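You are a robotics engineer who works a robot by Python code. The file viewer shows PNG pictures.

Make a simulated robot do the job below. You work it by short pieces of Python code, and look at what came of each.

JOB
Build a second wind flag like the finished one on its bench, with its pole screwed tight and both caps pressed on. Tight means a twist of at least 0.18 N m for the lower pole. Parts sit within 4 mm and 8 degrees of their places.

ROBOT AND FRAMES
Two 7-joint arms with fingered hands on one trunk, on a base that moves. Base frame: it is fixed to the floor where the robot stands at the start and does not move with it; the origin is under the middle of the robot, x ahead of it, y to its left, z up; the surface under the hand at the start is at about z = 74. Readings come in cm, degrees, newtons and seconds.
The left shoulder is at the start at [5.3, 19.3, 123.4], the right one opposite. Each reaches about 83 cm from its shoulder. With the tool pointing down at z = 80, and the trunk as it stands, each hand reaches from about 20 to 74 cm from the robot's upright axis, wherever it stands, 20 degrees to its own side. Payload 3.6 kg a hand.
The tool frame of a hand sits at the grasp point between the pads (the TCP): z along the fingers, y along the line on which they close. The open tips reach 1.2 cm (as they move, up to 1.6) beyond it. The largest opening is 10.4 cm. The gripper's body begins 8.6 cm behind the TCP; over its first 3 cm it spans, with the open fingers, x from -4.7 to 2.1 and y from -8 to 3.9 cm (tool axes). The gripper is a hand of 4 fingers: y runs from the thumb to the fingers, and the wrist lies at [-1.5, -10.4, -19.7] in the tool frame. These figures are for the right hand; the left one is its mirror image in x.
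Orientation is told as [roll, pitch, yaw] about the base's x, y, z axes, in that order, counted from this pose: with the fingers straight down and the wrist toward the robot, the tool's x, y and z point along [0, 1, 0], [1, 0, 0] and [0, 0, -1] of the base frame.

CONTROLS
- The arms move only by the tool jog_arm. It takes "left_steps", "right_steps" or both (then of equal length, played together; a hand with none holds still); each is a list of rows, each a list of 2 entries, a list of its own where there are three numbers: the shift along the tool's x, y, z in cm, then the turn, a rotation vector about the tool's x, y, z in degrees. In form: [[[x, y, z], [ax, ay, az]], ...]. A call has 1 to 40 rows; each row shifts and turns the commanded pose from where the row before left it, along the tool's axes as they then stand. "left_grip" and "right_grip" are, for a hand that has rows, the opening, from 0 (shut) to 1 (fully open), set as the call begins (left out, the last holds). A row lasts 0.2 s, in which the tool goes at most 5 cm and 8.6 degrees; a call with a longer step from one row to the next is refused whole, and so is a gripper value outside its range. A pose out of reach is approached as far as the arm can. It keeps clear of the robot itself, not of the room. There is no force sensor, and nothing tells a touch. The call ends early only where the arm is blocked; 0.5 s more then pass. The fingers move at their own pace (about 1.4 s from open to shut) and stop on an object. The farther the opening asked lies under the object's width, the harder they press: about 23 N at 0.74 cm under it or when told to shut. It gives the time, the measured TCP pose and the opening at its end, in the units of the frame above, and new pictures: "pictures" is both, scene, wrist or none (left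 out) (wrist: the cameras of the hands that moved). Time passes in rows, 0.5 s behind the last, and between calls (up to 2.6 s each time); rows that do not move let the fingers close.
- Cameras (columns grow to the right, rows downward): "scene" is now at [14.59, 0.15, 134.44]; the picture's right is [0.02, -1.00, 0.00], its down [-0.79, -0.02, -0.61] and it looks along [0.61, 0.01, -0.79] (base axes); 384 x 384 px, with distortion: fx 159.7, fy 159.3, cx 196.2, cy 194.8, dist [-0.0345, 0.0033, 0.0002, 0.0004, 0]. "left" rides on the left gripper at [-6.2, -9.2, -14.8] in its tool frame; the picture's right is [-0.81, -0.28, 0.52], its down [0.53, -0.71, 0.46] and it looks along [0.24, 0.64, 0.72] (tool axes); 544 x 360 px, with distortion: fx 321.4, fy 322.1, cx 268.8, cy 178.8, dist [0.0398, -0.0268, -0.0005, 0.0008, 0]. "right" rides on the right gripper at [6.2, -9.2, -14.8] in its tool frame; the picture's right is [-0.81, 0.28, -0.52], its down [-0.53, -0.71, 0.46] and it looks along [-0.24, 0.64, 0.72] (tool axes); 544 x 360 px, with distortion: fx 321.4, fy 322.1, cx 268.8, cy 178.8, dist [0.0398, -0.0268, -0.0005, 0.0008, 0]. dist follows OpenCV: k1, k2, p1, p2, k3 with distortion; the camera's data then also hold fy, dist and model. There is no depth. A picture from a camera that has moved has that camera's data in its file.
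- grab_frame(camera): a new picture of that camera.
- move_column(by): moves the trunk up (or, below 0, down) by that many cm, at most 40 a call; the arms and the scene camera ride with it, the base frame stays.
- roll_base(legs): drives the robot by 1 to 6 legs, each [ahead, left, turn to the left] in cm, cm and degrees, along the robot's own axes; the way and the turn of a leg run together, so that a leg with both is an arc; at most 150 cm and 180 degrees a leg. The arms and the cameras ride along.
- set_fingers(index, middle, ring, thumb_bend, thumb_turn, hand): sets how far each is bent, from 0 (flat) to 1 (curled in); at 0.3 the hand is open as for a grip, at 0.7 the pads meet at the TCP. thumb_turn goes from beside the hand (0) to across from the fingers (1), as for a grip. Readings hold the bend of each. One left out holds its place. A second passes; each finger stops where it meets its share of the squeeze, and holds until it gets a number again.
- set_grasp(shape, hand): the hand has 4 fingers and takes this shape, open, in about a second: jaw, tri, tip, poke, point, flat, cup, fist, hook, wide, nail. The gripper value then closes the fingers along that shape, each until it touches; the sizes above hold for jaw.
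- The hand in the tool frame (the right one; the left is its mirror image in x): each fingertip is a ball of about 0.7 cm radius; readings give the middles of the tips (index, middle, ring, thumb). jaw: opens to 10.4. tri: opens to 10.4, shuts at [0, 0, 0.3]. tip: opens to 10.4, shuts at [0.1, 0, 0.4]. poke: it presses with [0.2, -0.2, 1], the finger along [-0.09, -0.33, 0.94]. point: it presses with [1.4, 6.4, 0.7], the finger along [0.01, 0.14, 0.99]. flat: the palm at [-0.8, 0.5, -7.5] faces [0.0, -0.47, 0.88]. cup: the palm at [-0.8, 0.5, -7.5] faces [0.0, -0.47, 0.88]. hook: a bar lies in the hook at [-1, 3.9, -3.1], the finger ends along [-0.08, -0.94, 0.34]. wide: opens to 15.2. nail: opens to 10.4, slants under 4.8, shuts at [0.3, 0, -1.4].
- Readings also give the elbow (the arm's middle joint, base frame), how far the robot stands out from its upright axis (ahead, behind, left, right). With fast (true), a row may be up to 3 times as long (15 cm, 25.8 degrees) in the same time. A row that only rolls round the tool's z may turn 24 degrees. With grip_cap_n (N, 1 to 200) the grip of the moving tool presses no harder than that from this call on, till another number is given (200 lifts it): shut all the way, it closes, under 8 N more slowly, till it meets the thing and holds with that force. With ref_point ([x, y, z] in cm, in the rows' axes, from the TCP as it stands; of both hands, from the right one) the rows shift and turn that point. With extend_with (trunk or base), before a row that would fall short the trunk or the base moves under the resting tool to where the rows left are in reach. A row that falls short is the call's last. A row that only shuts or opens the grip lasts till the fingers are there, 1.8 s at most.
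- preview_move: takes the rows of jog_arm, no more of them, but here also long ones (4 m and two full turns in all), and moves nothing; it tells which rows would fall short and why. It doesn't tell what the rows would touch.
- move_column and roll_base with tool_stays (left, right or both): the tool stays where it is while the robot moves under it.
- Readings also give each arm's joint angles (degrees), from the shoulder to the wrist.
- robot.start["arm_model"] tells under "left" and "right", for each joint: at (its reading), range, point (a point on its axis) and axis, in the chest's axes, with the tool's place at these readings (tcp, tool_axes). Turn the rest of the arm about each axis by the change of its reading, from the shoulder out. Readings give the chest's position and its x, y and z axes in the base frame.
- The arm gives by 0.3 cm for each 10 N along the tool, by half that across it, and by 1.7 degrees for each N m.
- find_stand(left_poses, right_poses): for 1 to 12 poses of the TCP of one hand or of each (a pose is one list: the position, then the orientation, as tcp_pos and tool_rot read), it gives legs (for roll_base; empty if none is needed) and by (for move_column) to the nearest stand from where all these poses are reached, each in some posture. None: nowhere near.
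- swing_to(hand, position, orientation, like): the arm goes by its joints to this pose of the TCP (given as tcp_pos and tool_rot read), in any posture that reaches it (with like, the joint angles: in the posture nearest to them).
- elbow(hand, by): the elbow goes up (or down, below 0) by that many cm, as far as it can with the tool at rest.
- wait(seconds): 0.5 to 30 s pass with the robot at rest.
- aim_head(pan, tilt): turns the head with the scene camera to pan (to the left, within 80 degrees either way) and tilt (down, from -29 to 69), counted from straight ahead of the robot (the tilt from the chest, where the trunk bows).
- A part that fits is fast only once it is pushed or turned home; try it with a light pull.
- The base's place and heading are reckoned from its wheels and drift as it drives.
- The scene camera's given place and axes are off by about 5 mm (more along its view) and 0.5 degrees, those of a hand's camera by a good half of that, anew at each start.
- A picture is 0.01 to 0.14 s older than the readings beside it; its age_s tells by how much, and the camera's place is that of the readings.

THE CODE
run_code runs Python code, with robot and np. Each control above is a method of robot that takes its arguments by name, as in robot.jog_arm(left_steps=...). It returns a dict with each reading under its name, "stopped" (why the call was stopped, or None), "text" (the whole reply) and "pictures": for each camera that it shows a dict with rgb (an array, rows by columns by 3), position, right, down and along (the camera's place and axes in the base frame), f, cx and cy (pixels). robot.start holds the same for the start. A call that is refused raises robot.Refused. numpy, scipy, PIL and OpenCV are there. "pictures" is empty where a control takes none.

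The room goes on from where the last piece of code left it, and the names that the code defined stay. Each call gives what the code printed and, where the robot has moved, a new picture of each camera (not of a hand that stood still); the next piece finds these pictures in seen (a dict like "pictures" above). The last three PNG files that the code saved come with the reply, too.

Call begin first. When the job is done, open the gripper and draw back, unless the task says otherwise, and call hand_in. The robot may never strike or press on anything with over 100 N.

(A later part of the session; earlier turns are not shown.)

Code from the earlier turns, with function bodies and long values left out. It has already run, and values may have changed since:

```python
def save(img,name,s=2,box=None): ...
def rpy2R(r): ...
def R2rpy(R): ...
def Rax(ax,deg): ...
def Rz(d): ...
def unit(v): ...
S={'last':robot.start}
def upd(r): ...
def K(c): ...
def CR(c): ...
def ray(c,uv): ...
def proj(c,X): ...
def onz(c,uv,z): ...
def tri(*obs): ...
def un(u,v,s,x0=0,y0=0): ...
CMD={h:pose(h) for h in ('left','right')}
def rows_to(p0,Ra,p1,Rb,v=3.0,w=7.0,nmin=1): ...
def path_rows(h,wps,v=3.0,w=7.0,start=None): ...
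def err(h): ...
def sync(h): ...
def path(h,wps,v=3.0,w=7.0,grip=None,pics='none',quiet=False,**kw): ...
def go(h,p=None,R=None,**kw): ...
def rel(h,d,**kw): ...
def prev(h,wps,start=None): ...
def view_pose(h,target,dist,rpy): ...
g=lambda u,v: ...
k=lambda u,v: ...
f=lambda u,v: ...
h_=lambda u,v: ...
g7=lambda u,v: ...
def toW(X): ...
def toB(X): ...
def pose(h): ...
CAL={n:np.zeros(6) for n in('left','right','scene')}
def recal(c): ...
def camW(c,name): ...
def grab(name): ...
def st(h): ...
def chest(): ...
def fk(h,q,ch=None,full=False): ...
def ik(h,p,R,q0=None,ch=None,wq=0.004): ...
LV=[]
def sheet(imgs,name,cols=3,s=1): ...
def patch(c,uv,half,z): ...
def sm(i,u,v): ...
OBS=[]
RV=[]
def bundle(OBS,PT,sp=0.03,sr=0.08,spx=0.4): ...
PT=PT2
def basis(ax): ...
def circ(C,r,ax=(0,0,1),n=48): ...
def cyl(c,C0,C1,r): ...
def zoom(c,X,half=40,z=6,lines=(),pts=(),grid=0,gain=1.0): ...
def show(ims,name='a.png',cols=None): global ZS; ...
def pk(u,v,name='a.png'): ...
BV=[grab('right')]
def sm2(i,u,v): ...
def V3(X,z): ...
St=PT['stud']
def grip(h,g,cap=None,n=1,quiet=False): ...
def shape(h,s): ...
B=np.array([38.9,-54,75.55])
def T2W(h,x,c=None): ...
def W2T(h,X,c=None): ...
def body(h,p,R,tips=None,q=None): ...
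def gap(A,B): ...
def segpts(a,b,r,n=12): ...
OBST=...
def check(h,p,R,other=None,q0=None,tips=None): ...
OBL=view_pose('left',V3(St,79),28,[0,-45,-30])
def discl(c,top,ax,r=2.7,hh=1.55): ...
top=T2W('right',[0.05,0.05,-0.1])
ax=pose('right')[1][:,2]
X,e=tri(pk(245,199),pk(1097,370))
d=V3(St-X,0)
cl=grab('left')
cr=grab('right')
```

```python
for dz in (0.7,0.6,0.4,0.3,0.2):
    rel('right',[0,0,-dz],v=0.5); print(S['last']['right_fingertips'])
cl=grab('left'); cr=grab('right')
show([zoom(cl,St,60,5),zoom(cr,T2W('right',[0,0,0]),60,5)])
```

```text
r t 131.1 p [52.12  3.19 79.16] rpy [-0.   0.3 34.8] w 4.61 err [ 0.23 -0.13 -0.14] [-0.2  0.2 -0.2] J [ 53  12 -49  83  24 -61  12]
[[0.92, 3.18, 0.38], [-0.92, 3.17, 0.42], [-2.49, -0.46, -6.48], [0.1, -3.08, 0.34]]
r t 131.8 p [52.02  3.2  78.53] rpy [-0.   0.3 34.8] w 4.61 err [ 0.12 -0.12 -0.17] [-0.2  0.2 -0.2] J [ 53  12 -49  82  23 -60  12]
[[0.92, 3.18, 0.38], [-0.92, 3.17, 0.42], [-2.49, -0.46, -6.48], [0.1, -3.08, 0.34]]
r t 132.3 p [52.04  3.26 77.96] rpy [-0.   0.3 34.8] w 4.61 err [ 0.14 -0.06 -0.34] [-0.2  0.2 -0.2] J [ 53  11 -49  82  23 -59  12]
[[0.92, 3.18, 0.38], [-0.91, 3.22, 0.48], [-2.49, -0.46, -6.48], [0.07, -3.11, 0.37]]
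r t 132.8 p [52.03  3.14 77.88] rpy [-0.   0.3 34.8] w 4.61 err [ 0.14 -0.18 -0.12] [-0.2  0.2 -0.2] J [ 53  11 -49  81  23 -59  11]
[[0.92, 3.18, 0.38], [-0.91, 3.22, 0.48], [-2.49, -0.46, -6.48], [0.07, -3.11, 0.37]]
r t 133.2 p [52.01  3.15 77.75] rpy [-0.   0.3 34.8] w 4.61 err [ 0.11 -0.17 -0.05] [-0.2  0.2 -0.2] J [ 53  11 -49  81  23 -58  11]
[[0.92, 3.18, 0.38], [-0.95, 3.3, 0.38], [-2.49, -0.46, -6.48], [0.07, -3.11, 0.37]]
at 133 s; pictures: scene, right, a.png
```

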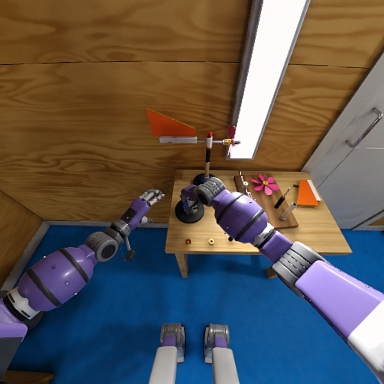

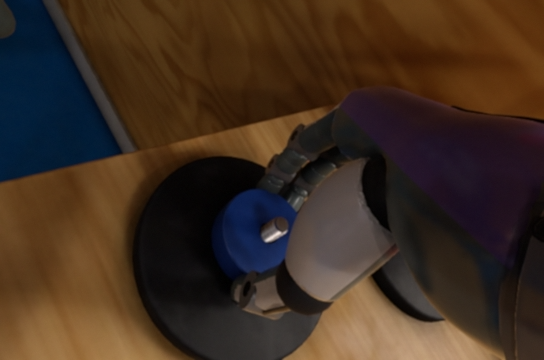

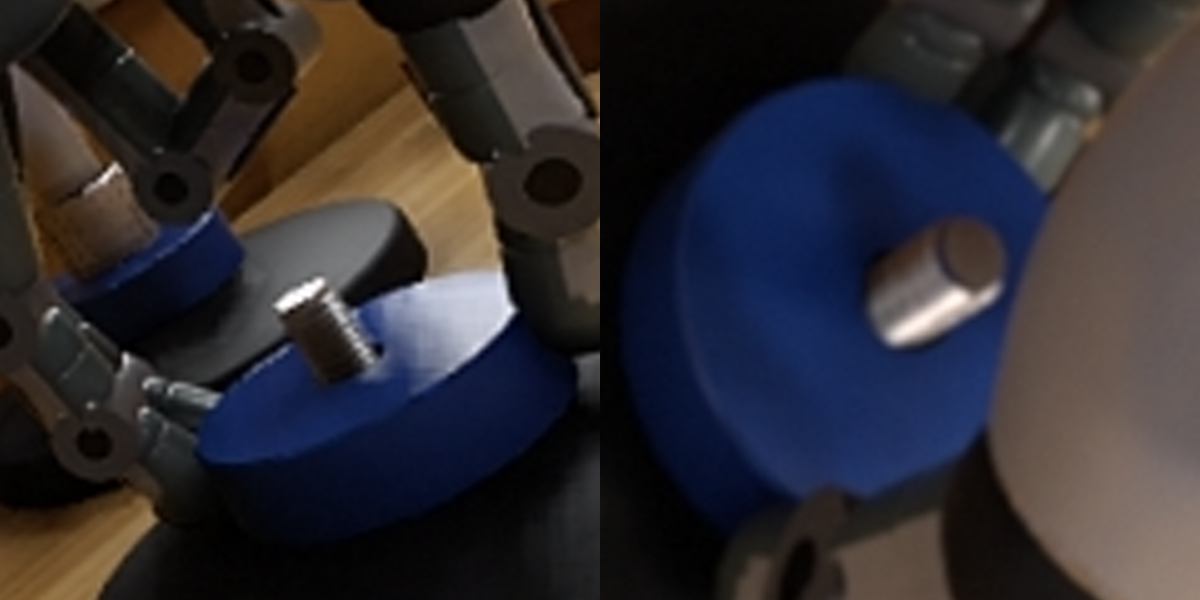

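```python
grip('right',0.72)
rel('right',[0,0,5],v=1.5,quiet=True); cr=grab('right')
rel('right',[0,0,8],v=2.5,quiet=True); cl=grab('left')
Mo=np.array([68,-4.3,0])
show([zoom(cl,St,60,6,lines=cyl(cl,V3(St,76.1),V3(St,77.65),2.7)+cyl(cl,V3(St,77.65),St,.4)),zoom(cr,St,60,6,lines=cyl(cr,V3(St,76.1),V3(St,77.65),2.7)+cyl(cr,V3(St,77.65),St,.4))])
```

```text
grip 0.72 w 7.77 tips [[0.84, 4.47, 0.4], [-0.87, 4.38, 0.44], [-2.59, -0.74, -5.62], [0.07, -4.57, 0.32]] bend [0.41, 0.41, 0.95, 0.39, 0.99]
at 137 s; pictures: scene, right, a.png
```

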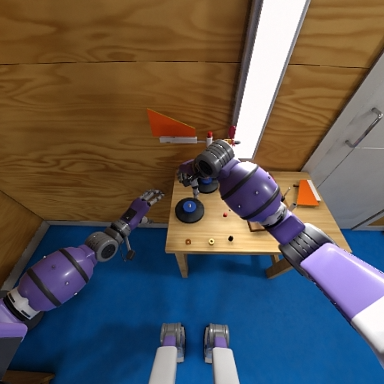

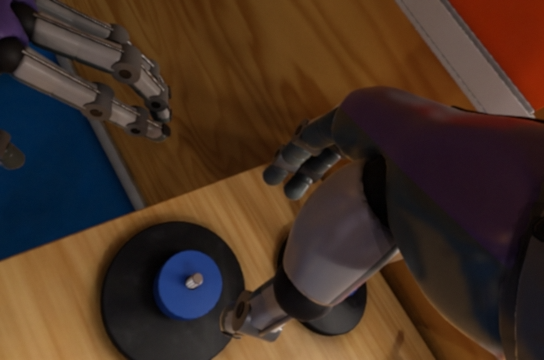

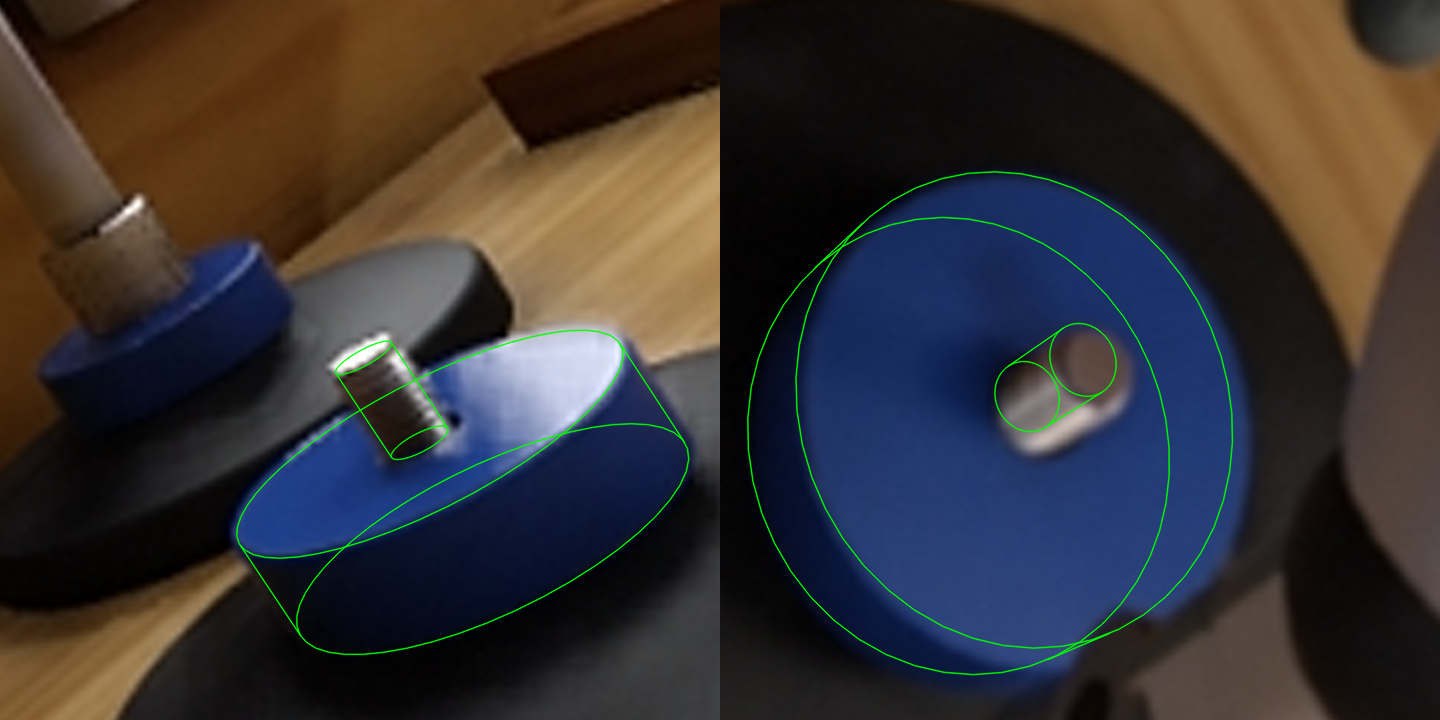

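```python
for uv in[(360,355),(1093,367)]:
    cc,q=pk(*uv); OBS.append((cc,'stud',q))
cc=grab('right'); 
OBS+=[(BV[1],'blue',sm2(0,254,475)),(BV[2],'blue',sm2(1,737,340)),(BV[3],'blue',sm2(2,1146,413))]
OBS+=[(c_,'rotor',uv) for c_,uv in[(BV[1],sm2(0,241,129)),(BV[3],sm2(2,1328,166)),(LV[4],sm(4,529,614)),(LV[2],sm(2,1187,46))]]
OBS+=[(c_,'hub',uv) for c_,uv in[(BV[1],sm2(0,113,48)),(BV[3],sm2(2,1260,71)),(LV[4],sm(4,522,655)),(LV[2],sm(2,1145,85))]]
a,b,PT2,sd=bundle(OBS,{n:PT[n] for n in['orange','brass','red','stud','blue','rotor','hub']},sp=0.04,sr=0.1); print(PT2)
Lo=PT['low']
path('right',[([50,-5,98],[0,0,25]),(V3(Lo,98),[0,0,-20]),(V3(Lo,91),[0,0,-40])],v=2.5,grip=0.45)
c3=grab('right')
show([zoom(c3,V3(Lo,84),100,4,lines=cyl(c3,V3(Lo,78),Lo,.9)+cyl(c3,V3(Lo,76),V3(Lo,78),1.25)+cyl(c3,V3(PT['pin'],83.3),PT['pin'],.27))])
```

```text
rms px 0.24641071057756544 pose rms [0.03 0.04 0.02 0.06 0.06 0.04]
left [-0.05  0.28 -0.05  0.27 -0.02 -0.2 ] [0.11 0.1  0.08 0.15 0.15 0.11]
right [-0.21  0.34  0.28 -0.18  0.45  0.03] [0.09 0.1  0.09 0.16 0.13 0.1 ]
{'orange': array([37.77,  3.28, 74.85]), 'brass': array([37.72, -5.71, 75.54]), 'red': array([ 49.96, -12.14,  74.82]), 'stud': array([52.18,  3.29, 79.12]), 'blue': array([ 41.03, -47.96,  75.82]), 'rotor': array([ 65.8 , -32.34,  78.34]), 'hub': array([ 63.42, -22.1 ,  80.27])}
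r t 141.6 p [ 47.25 -35.61  91.01] rpy [ -0.2  -0.2 -40.3] w 4.77 err [-0.16 -0.08  0.01] [-0.3 -0.  -0.3] J [ 34  42  -9 115  14 -95  57]
at 142 s; pictures: scene, right, a.png
```

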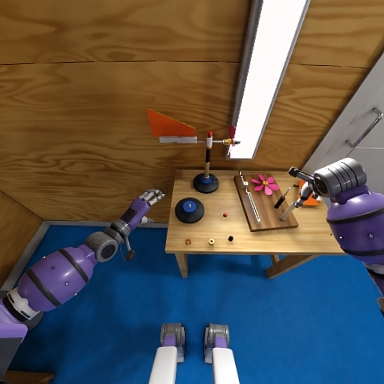

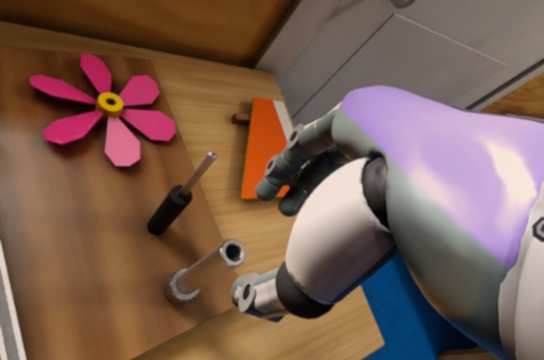

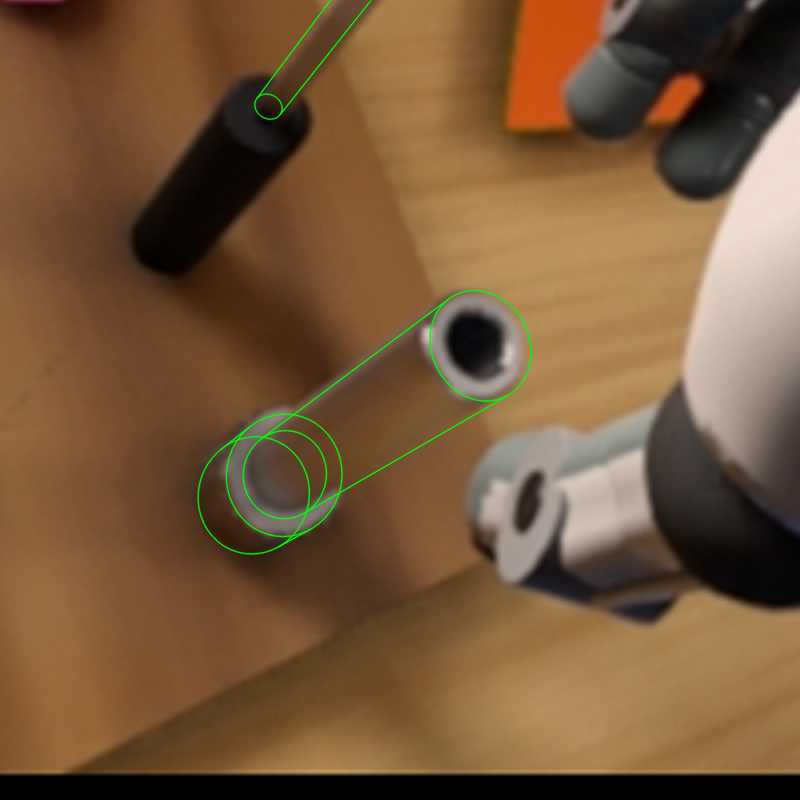

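```python
CAL['left']=a;CAL['right']=b;PT.update(PT2)
for c in LV+RV+BV+[c3]: recal(c)
Lo,e=tri((BV[1],sm2(0,167,229)),(BV[3],sm2(2,1218,74)),pk(477,344));print(Lo,e)
def fine(h,p,R=None,tol=0.08,n=2,**kw):
    p=np.array(p,float)
    go(h,p-(err(h)[0] if np.linalg.norm(p-pose(h)[0])<12 else 0),R,quiet=True,**kw)
    for i in range(n):
        d=p-pose(h)[0]
        if np.linalg.norm(d)<tol*1.5 or np.linalg.norm(d)>1: break
        rel(h,d*0.9,quiet=True)
    st(h)
fine('right',V3(Lo,84.0),v=1.5)
c3=grab('right')
grip('right',0,cap=15); c4=grab('right'); st('right')
show([zoom(cc,V3(Lo,83),100,3.5,lines=cyl(cc,V3(Lo,78),Lo,.9)+cyl(cc,V3(Lo,76),V3(Lo,78),1.25)) for cc in(c3,c4)])
```

```text
[ 47.51 -35.47  87.26] [0.04 0.04 0.04]
r t 143.1 p [ 47.61 -35.47  83.96] rpy [ -0.2  -0.2 -40.2] w 4.77 err [-0.06 -0.09 -0.03] [-0.3 -0.  -0.2] J [ 30  39 -13 107   8 -84  59]
grip 0 w 1.21 tips [[0.86, 0.99, 0.44], [-0.72, 1.18, 0.32], [-2.45, -0.74, -5.66], [-0.12, -1.35, 0.27]] bend [0.68, 0.67, 0.96, 0.65, 1.0]
r t 145.2 p [ 47.61 -35.49  83.96] rpy [ -0.3  -0.3 -40.2] w 1.21 err [-0.06 -0.11 -0.03] [-0.4 -0.  -0.2] J [ 30  39 -13 107   8 -84  59]
at 145 s; pictures: scene, right, a.png
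```

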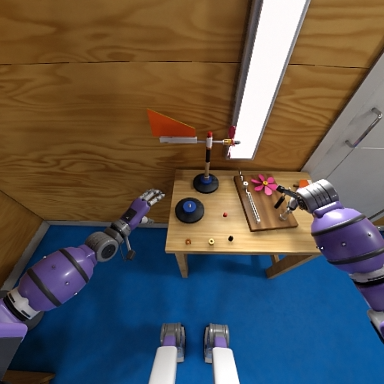

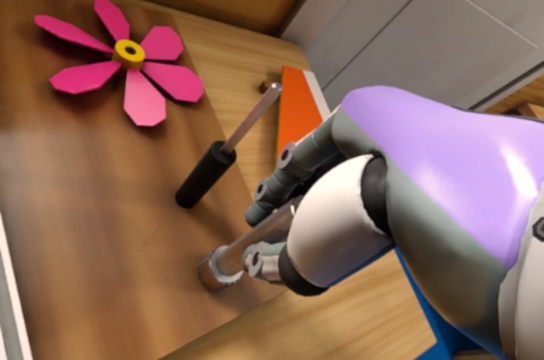

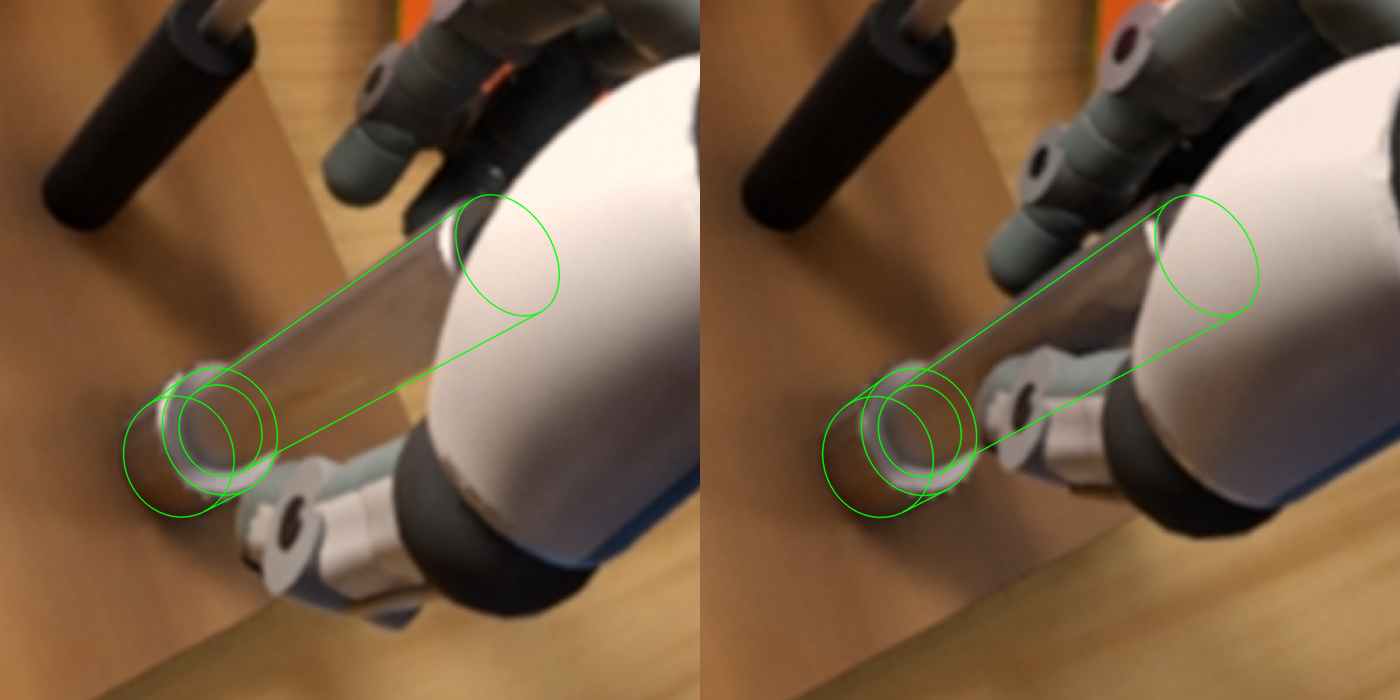

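```python
rel('right',[0,0,1],v=0.5); rel('right',[0,0,2.5],v=0.8); c3=grab('right'); print(S['last']['right_fingertips'])
def lowl(c,bot,top): 
    ax=unit(top-bot); return cyl(c,bot,bot+2*ax,1.25)+cyl(c,bot+2*ax,top,.9)
show([zoom(c3,T2W('right',[0,0,3]),100,5,lines=lowl(c3,T2W('right',[0,-.1,7.96]),T2W('right',[0,-.1,-3.3])))])
```

```text
r t 146.1 p [ 47.62 -35.29  84.9 ] rpy [ -0.3  -0.3 -40.2] w 1.08 err [-0.05  0.1  -0.09] [-0.4 -0.  -0.2] J [ 30  39 -13 108   9 -86  59]
r t 147.2 p [ 47.69 -35.48  87.36] rpy [ -0.2  -0.3 -40.2] w 1.08 err [ 0.02 -0.1  -0.13] [-0.3 -0.1 -0.2] J [ 32  40 -12 111  11 -90  58]
[[0.91, 0.98, 0.25], [-0.78, 1.06, 0.3], [-2.51, -0.38, -6.54], [-0.12, -1.35, 0.27]]
at 147 s; pictures: scene, right, a.png
```

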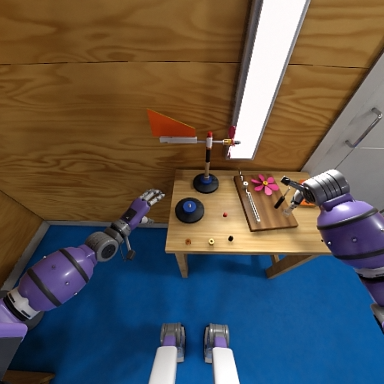

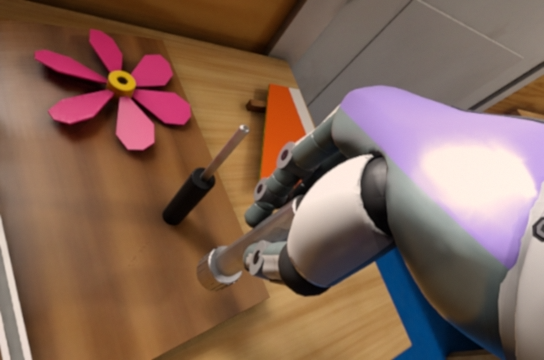

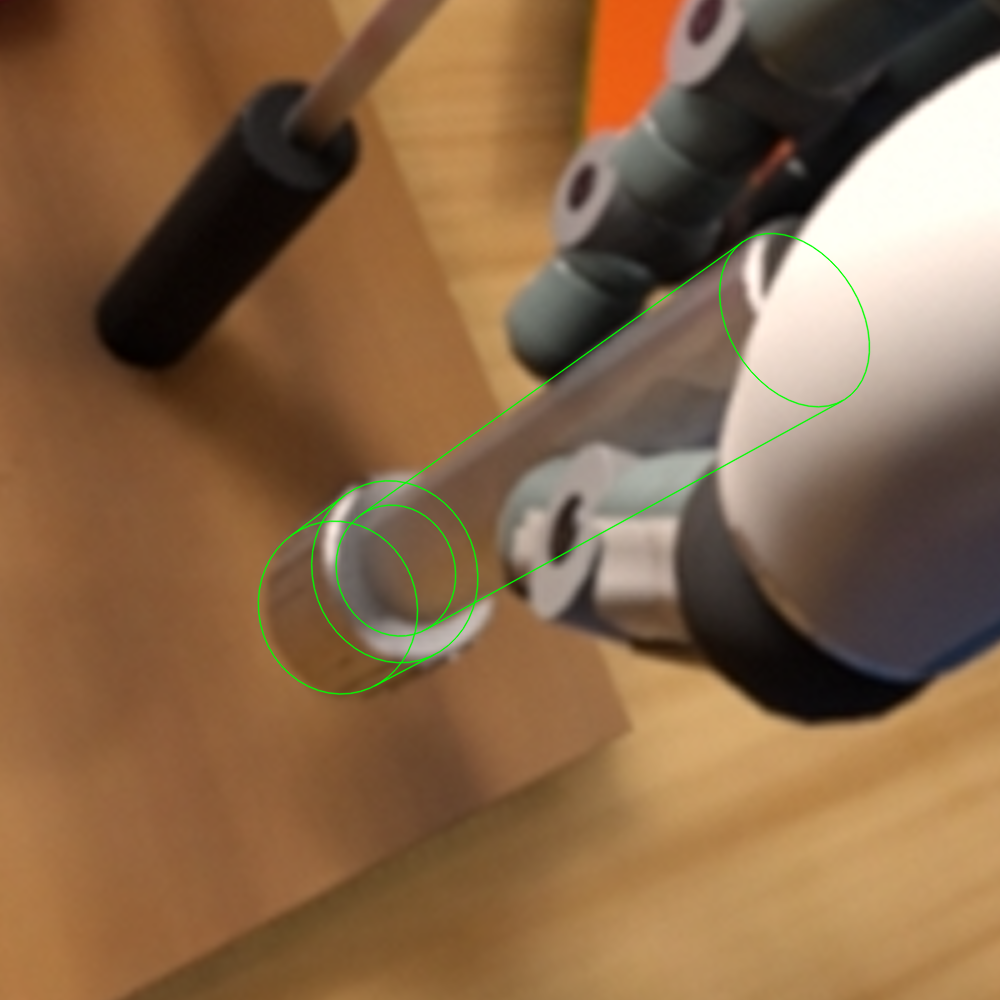

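```python
path('right',[([46,-34,93],[0,0,-30]),([47,-15,93],[0,0,15]),(V3(St,91),[0,0,45])],v=2.5)
q=None
for y in(60,80,100,120): q=check('right',V3(St,87),[0,0,y],q0=q)
q=None
for y in(20,0,-20,-40): q=check('right',V3(St,87),[0,0,y],q0=q)
print([l for l in S['last']['text'].split('\n') if 'allow' in l])
```

```text
r t 151.5 p [52.2   3.21 90.73] rpy [-0.1  0.2 44.6] w 1.04 err [ 0.03 -0.07 -0.27] [-0.2  0.1 -0.4] J [ 62  14 -45  94  36 -76   4]
r [52.17  3.28 87.  ] q [ 62  14 -45  86  48 -70 -17] e0.00 other5.7 table11.7 {'model': np.float64(9.8), 'wall': np.float64(18.1), 'base': np.float64(6.3)}
r [52.17  3.28 87.  ] q [ 66  12 -45  76  62 -74 -42] e0.00 other5.4 table11.7 {'model': np.float64(8.3), 'wall': np.float64(18.1), 'base': np.float64(6.3)}
r [52.17  3.28 87.  ] q [ 72   8 -45  62  71 -82 -66] e0.00 other5.5 table11.7 {'model': np.float64(6.0), 'wall': np.float64(15.3), 'base': np.float64(6.3)}
r [52.17  3.28 87.  ] q [ 79   1 -47  44  76 -91 -90] e0.00 other4.9 table11.7 {'model': np.float64(4.8), 'wall': np.float64(12.0), 'base': np.float64(6.3)}
r [52.17  3.28 87.  ] q [ 54   9 -45  95  13 -79  28] e0.00 other7.0 table11.7 {'model': np.float64(10.2), 'wall': np.float64(17.9), 'base': np.float64(6.3)}
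r [52.17  3.28 87.  ] q [ 53   3 -45  94  -2 -88  45] e0.00 other7.3 table11.7 {'model': np.float64(10.6), 'wall': np.float64(18.5), 'base': np.float64(6.3)}
r [52.17  3.28 87.  ] q [ 53  -4 -45  88 -14 -96  61] e0.00 other6.6 table11.7 {'model': np.float64(11.0), 'wall': np.float64(18.5), 'base': np.float64(6.3)}
r [52.17  3.28 87.  ] q [  55  -11  -43   79  -22 -104   76] e0.00 other5.6 table11.7 {'model': np.float64(11.5), 'wall': np.float64(18.7), 'base': np.float64(6.3)}
["right joints allow a turn about the tool's z of: [100.0, -90.0]"]
at 151 s; pictures: scene, right
```

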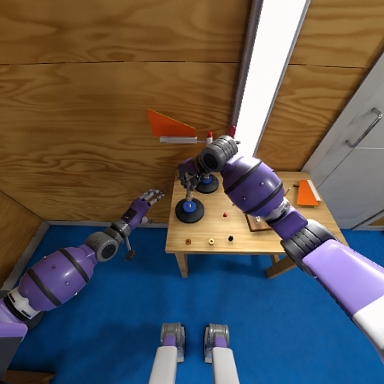

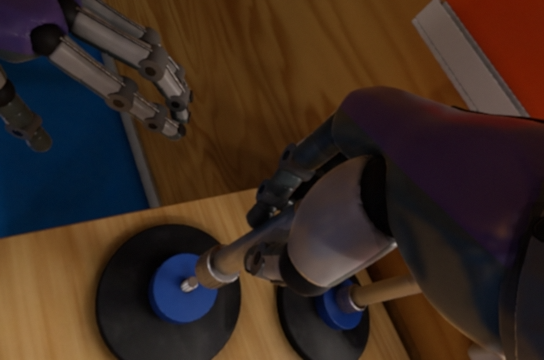

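```python
go('right',V3(St,88.7),[0,0,0],v=1.5); c1=grab('left')
go('right',V3(St,88.7),[0,0,90],v=1.5); c2=grab('left'); c3=grab('right')
bot=np.array([0,-.1,7.96]);top=np.array([0,-.1,-3.3])
def studl(c): return cyl(c,V3(St,77.65),V3(St,79.1),.4)
show([zoom(cc,V3(St,85),90,4,gain=1.4,lines=lowl(cc,T2W('right',bot,cc),T2W('right',top,cc))+studl(cc)) for cc in(c1,c2)])
```

```text
r t 153.4 p [52.33  3.15 88.41] rpy [-0.1 -0.2 -0.2] w 1.02 err [ 0.16 -0.13 -0.29] [-0.1 -0.2 -0.2] J [ 55   4 -46  95   0 -90  46]
r t 156.4 p [52.29  3.16 88.54] rpy [ 0.3  0.  89.8] w 1.02 err [ 0.12 -0.11 -0.16] [ 0.   0.3 -0.2] J [ 72  12 -48  70  71 -77 -52]
at 156 s; pictures: scene, right, a.png
```

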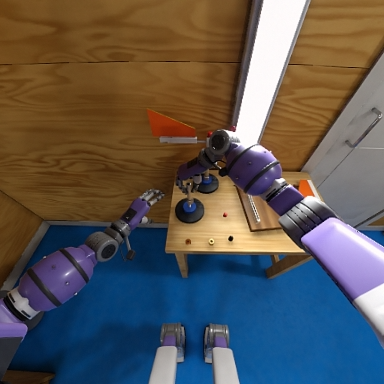

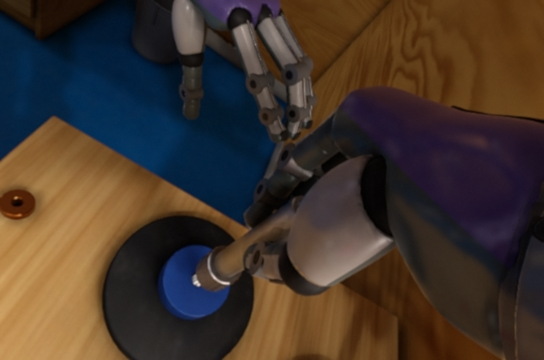

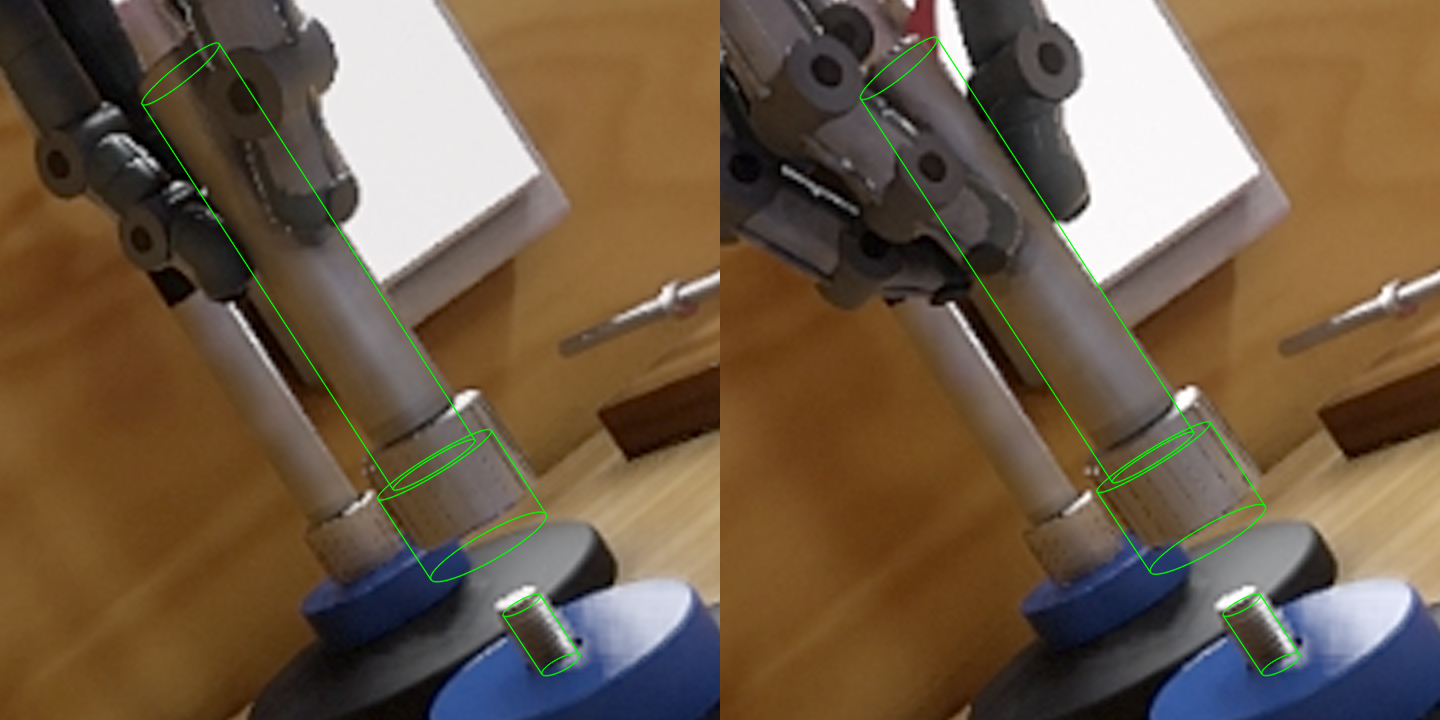

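```python
def triT(h,*obs):
    A=np.zeros((3,3));b=np.zeros(3);L=[]
    for c,uv in obs:
        o,d=ray(c,uv); p,R=c['tcp'][h]; o=R.T@(o-p); d=R.T@d
        M=np.eye(3)-np.outer(d,d); A+=M;b+=M@o;L.append((o,M))
    X=np.linalg.solve(A,b); return X,np.array([np.linalg.norm(M@(X-o)) for o,M in L])
sl,e=triT('right',pk(421,431),pk(1140.5,429)); print(sl,e)
tp,e=triT('right',pk(178,68),pk(893,60)); print(tp,e)
axT=unit(sl-tp); bot=sl+axT*1.9; top=tp
print(T2W('right',bot)-St)
show([zoom(c3,V3(St,80),50,7,gain=1.3,lines=lowl(c3,T2W('right',bot,c3),T2W('right',top,c3))+studl(c3)+[circ(V3(St,77.7),2.7)]),
      zoom(c2,V3(St,80),50,7,gain=1.3,lines=lowl(c2,T2W('right',bot,c2),T2W('right',top,c2))+studl(c2)+[circ(V3(St,77.7),2.7)])])
```

```text
[-0.06 -0.27  5.31] [0.07 0.07]
[-0.02 -0.12 -3.46] [0.04 0.04]
[ 0.15 -0.42  2.29]
at 156 s; pictures: a.png
```

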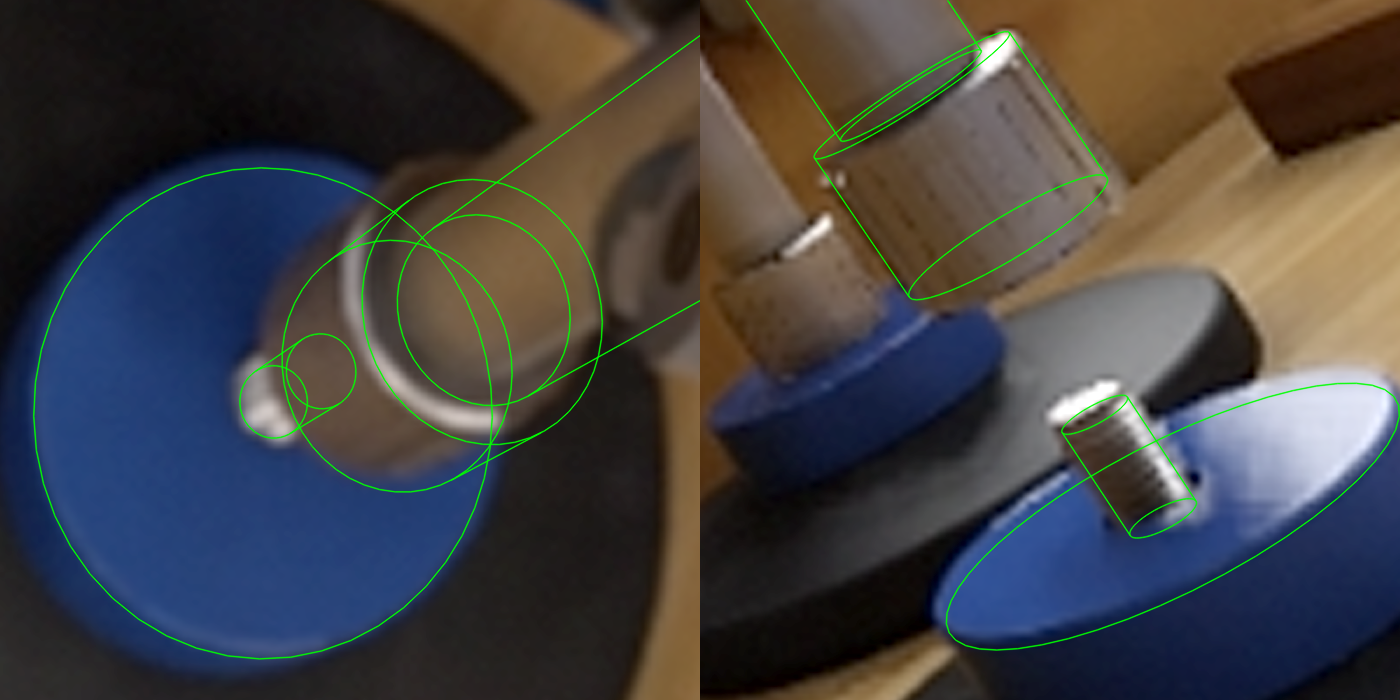

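```python
A,e=tri(pk(463,294),pk(917,106)); print(A,e,W2T('right',A))
Bs,e=tri(pk(271,402),pk(1155,517)); print(Bs,e)
d=V3(Bs-A,0); print(d)
sl=W2T('right',A); bot=sl+np.array([0,0,1.9])
rel('right',d+[0,0,-1.7],v=0.8)
c2=grab('left'); c3=grab('right')
St2=V3(Bs,79.15)
def studl(c): return cyl(c,V3(St2,77.7),St2,.42)
show([zoom(cc,V3(St,79),50,7,gain=1.3,lines=lowl(cc,T2W('right',bot,cc),T2W('right',top,cc))+studl(cc)+[circ(V3(St2,77.7),2.7)]) for cc in(c3,c2)])
print(T2W('right',bot)-St2)
```

```text
[52.13  2.99 83.19] [0.03 0.03] [ 0.13 -0.17  5.35]
[52.18  3.29 77.68] [0.05 0.05]
[0.05 0.29 0.  ]
r t 157.3 p [52.39  3.51 86.7 ] rpy [ 0.1  0.1 89.5] w 1.02 err [ 0.16 -0.06 -0.3 ] [-0.1  0.1 -0.5] J [ 71  11 -48  68  70 -75 -54]
[0.06 0.04 0.3 ]
at 157 s; pictures: scene, right, a.png
```

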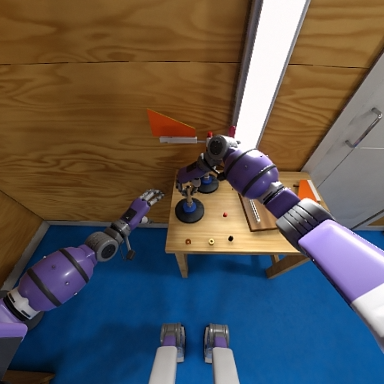

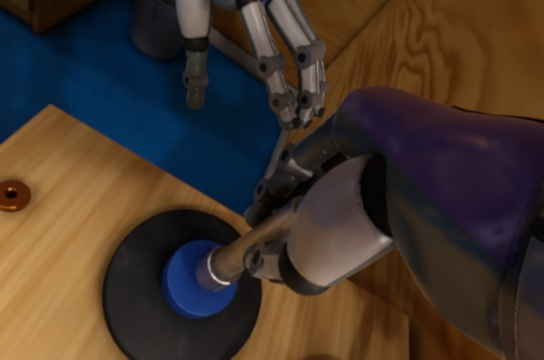

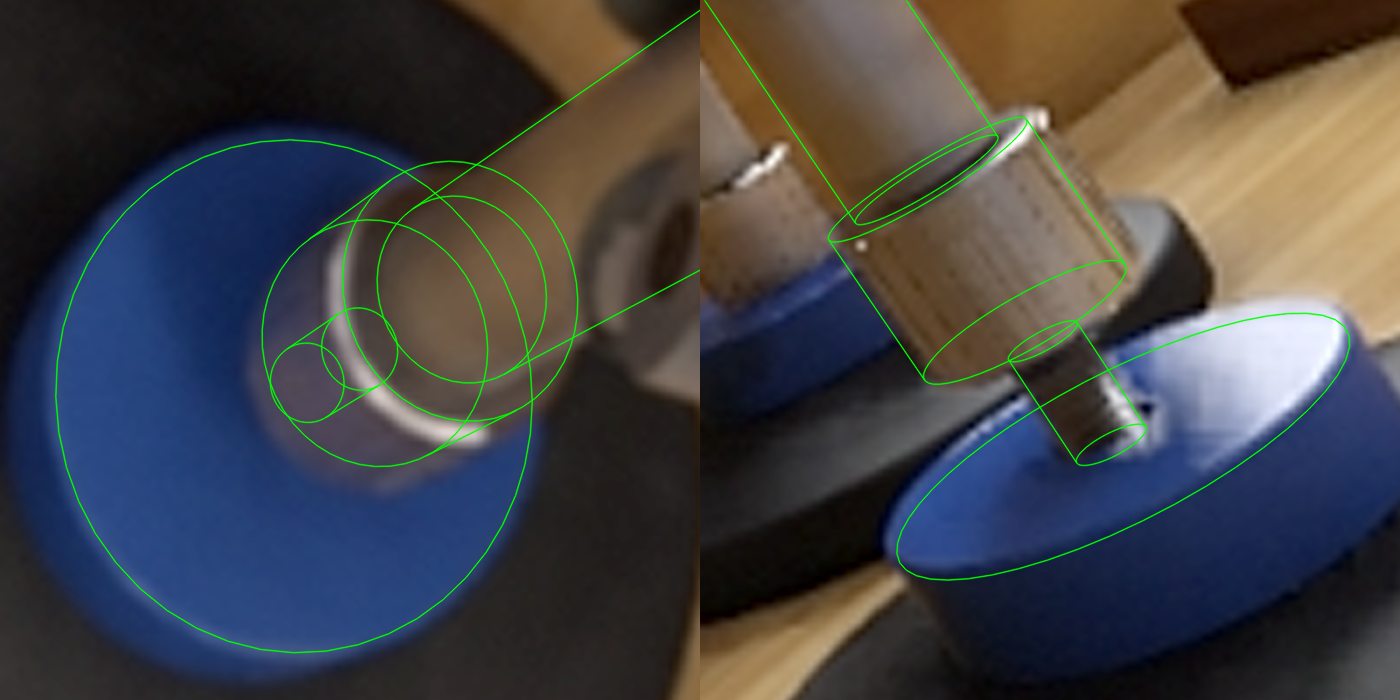

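```python
A,e=tri(pk(448,312),pk(940,178)); print(A,e,W2T('right',A))
Bs2,e=tri(pk(305,375),pk(1110,441)); print(Bs2,e)
print(S['last']['right_fingertips'])
robot.wait(seconds=2)
c2=grab('left'); c3=grab('right')
sl=W2T('right',A); bot=sl+np.array([0,0,1.9])
show([zoom(cc,V3(St,79),50,7,gain=1.3,lines=lowl(cc,T2W('right',bot,cc),T2W('right',top,cc))+studl(cc)+[circ(V3(St2,77.7),2.7)]) for cc in(c3,c2)])
print(S['last']['right_fingertips'])
```

```text
[52.28  3.13 81.34] [0.03 0.03] [ 0.09 -0.37  5.36]
[52.11  3.32 77.76] [0. 0.]
[[0.92, 1.02, 0.39], [-0.83, 1.06, 0.35], [-2.51, -0.38, -6.54], [0.03, -1.26, 0.22]]
[[0.92, 1.02, 0.39], [-0.83, 1.06, 0.35], [-2.51, -0.38, -6.54], [0.03, -1.26, 0.22]]
at 159 s; pictures: scene, a.png
```

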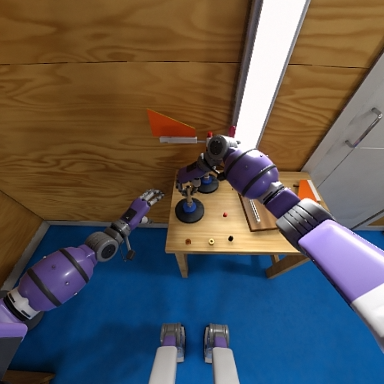

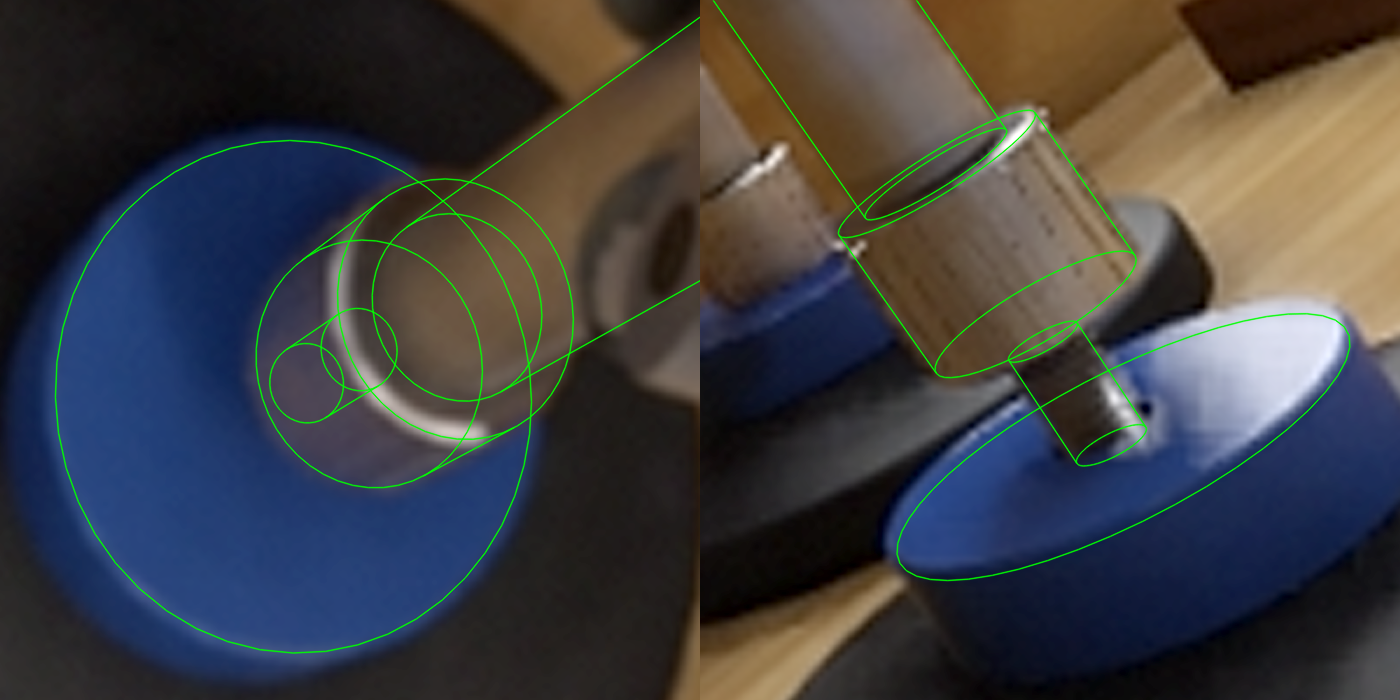

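```python
rel('right',[-0.14,0.2,0],v=0.5)
ims=[]
for dz in(0.3,0.3,0.3):
    rel('right',[0,0,-dz],v=0.3); print(S['last']['right_fingertips'])
    c2=grab('left'); ims.append(zoom(c2,V3(St,79),40,6,gain=1.3,lines=lowl(c2,T2W('right',bot,c2),T2W('right',top,c2))+studl(c2)))
show(ims)
```

```text
r t 159.8 p [52.25  3.65 86.6 ] rpy [ 0.1  0.1 89.5] w 1.02 err [ 0.17 -0.12 -0.4 ] [-0.1  0.1 -0.5] J [ 71  11 -48  68  70 -75 -53]
r t 160.4 p [52.28  3.74 86.43] rpy [ 0.1  0.1 89.5] w 1.02 err [ 0.19 -0.03 -0.27] [-0.1  0.1 -0.5] J [ 70  11 -48  68  70 -75 -54]
[[0.92, 1.02, 0.39], [-0.83, 1.06, 0.35], [-2.51, -0.38, -6.54], [0.03, -1.26, 0.22]]
r t 161.0 p [52.16  3.69 86.11] rpy [ 0.1  0.1 89.5] w 1.04 err [ 0.08 -0.08 -0.29] [-0.1  0.1 -0.5] J [ 70  11 -48  68  70 -75 -54]
[[0.93, 0.87, 0.43], [-0.83, 1.06, 0.35], [-2.51, -0.38, -6.54], [0.03, -1.26, 0.22]]
r t 161.5 p [52.26  3.46 85.94] rpy [ 0.1  0.1 89.5] w 1.04 err [ 0.17 -0.3  -0.16] [-0.1  0.1 -0.5] J [ 70  11 -48  67  70 -74 -54]
[[0.9, 0.87, 0.28], [-0.91, 0.94, 0.26], [-2.51, -0.38, -6.54], [0.13, -1.47, 0.33]]
at 162 s; pictures: scene, right, a.png
```

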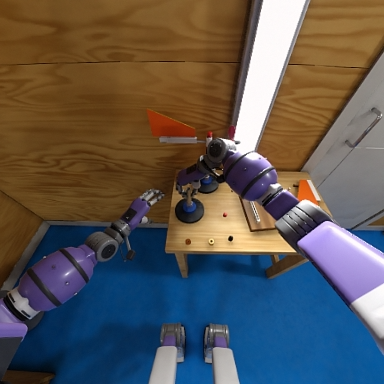

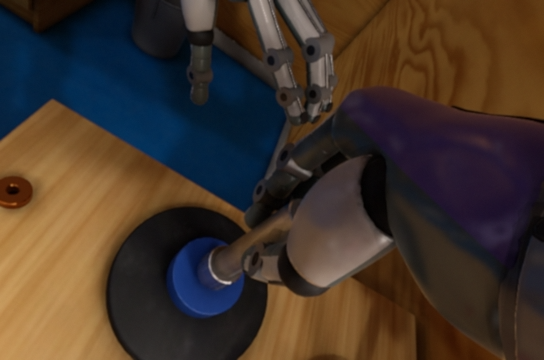

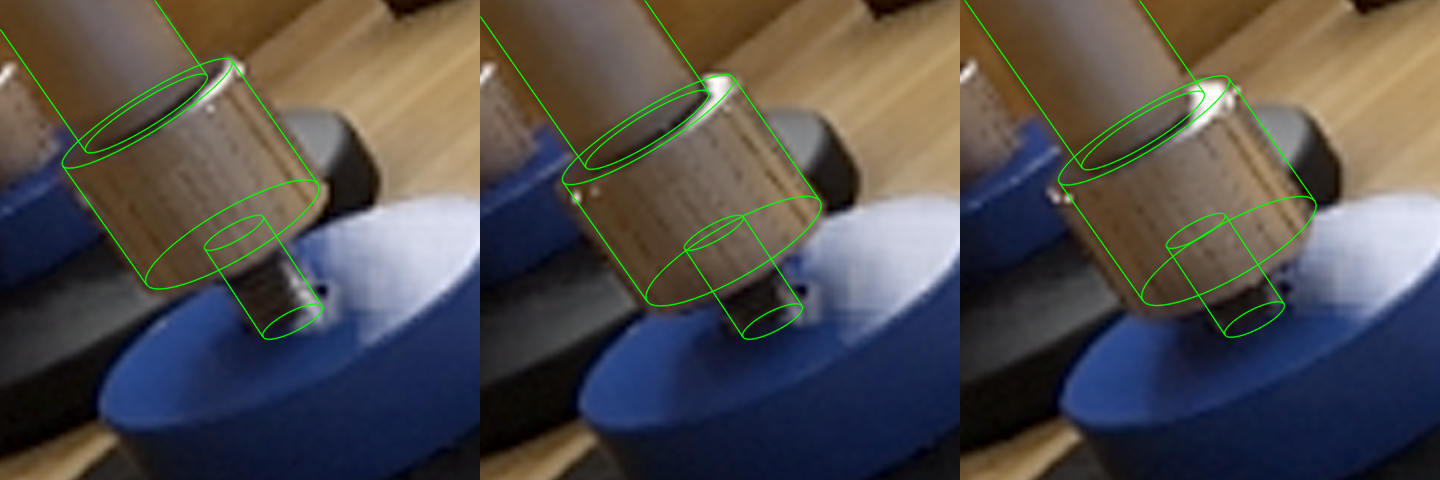

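```python
ims=[]
def polev(c,zb): return lowl(c,V3(St2,zb),V3(St2,zb+10.7))
for dz in(0.2,0.2):
    rel('right',[0,0,-dz],v=0.3); print(S['last']['right_fingertips'])
    c2=grab('left'); ims.append(zoom(c2,V3(St,83.5),90,4,gain=1.3,lines=polev(c2,78.4)))
show(ims)
```

```text
r t 162.0 p [52.26  3.51 85.89] rpy [ 0.   0.1 89.5] w 1.05 err [ 0.18 -0.26 -0.01] [-0.1  0.  -0.5] J [ 70  11 -48  67  70 -74 -54]
[[0.9, 0.87, 0.28], [-0.91, 0.91, 0.13], [-2.51, -0.38, -6.54], [0.13, -1.47, 0.33]]
r t 162.7 p [52.11  3.57 85.85] rpy [ 0.1  0.1 89.5] w 1.06 err [ 0.03 -0.2   0.15] [-0.1  0.1 -0.5] J [ 70  11 -48  67  70 -74 -54]
[[0.9, 0.87, 0.28], [-0.91, 0.91, 0.13], [-2.51, -0.38, -6.54], [0.13, -1.47, 0.33]]
at 163 s; pictures: scene, a.png
```

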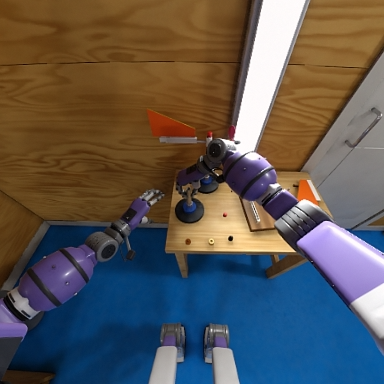

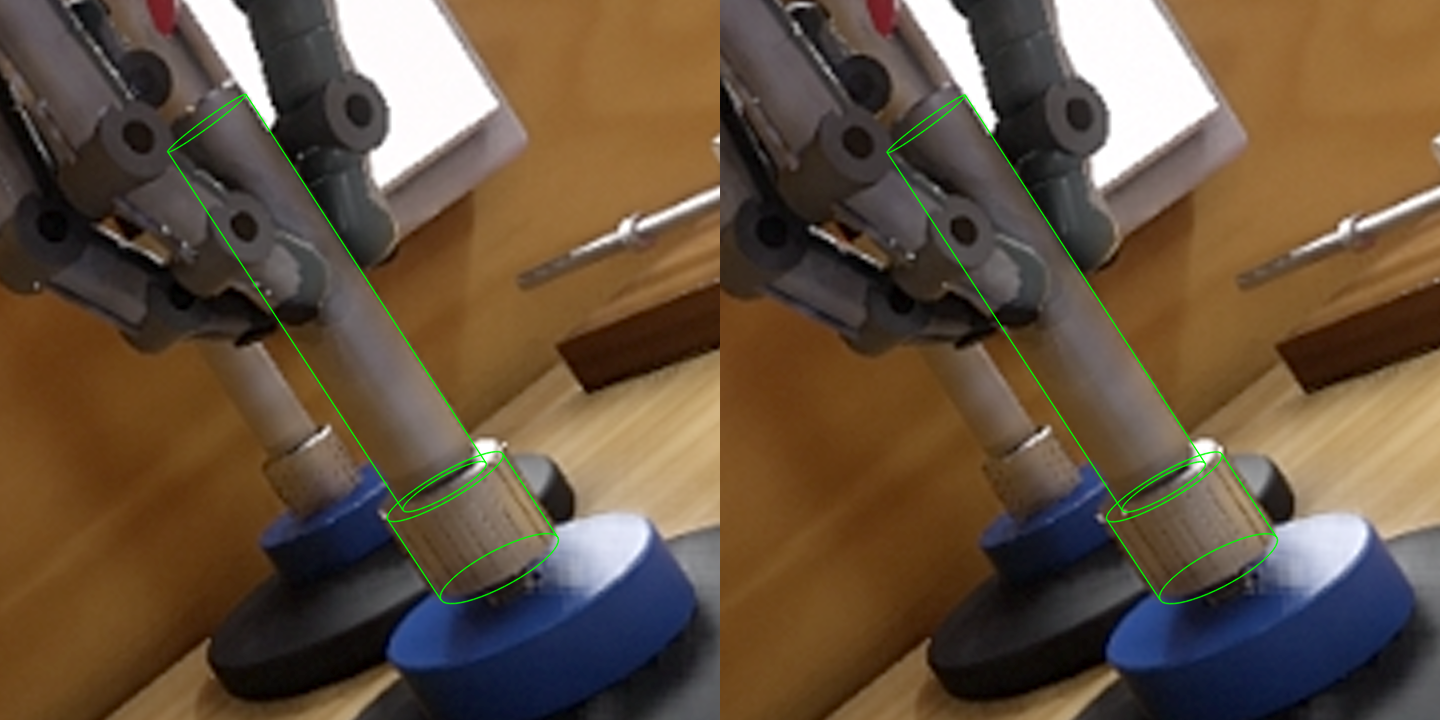

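```python
def turn(h,cen,deg,dz=0,step=6,**kw):
    p,R=CMD[h]; n=int(np.ceil(abs(deg)/step)); cen=V3(cen,p[2]); w=[]
    for i in range(1,n+1):
        Q=Rz(deg*i/n); w.append((cen+Q@(p-cen)+[0,0,dz*i/n],Q@R))
    return path(h,w,v=3,w=step+0.5,**kw)
CEN=St2-np.array([0.13,-0.1,0])
rel('right',[0,0,0.15],quiet=True)
ims=[]
for i in range(2):
    turn('right',CEN,-50,dz=-0.03); print(S['last']['right_fingertips'])
    c2=grab('left'); ims.append(zoom(c2,V3(St,83.5),90,4,gain=1.3,lines=polev(c2,78.4)))
show(ims)
```

```text
r t 165.4 p [52.36  3.55 85.7 ] rpy [ 0.3  0.2 39.7] w 1.04 err [-0.01 -0.06 -0.12] [ 0.1  0.3 -0.3] J [ 58  13 -47  90  31 -70   9]
[[0.9, 0.87, 0.28], [-0.91, 0.91, 0.13], [-2.51, -0.38, -6.54], [-0.04, -1.42, 0.39]]
r t 167.4 p [52.34  3.42 85.78] rpy [ 0.2  0.3 -9.9] w 0.95 err [-0.08  0.13 -0.01] [0.2 0.3 0.1] J [ 53   0 -46  89  -8 -90  54]
[[0.8, 0.75, 0.28], [-0.92, 0.89, 0.34], [-2.51, -0.38, -6.54], [-0.2, -1.62, 0.25]]
at 167 s; pictures: scene, right, a.png
```

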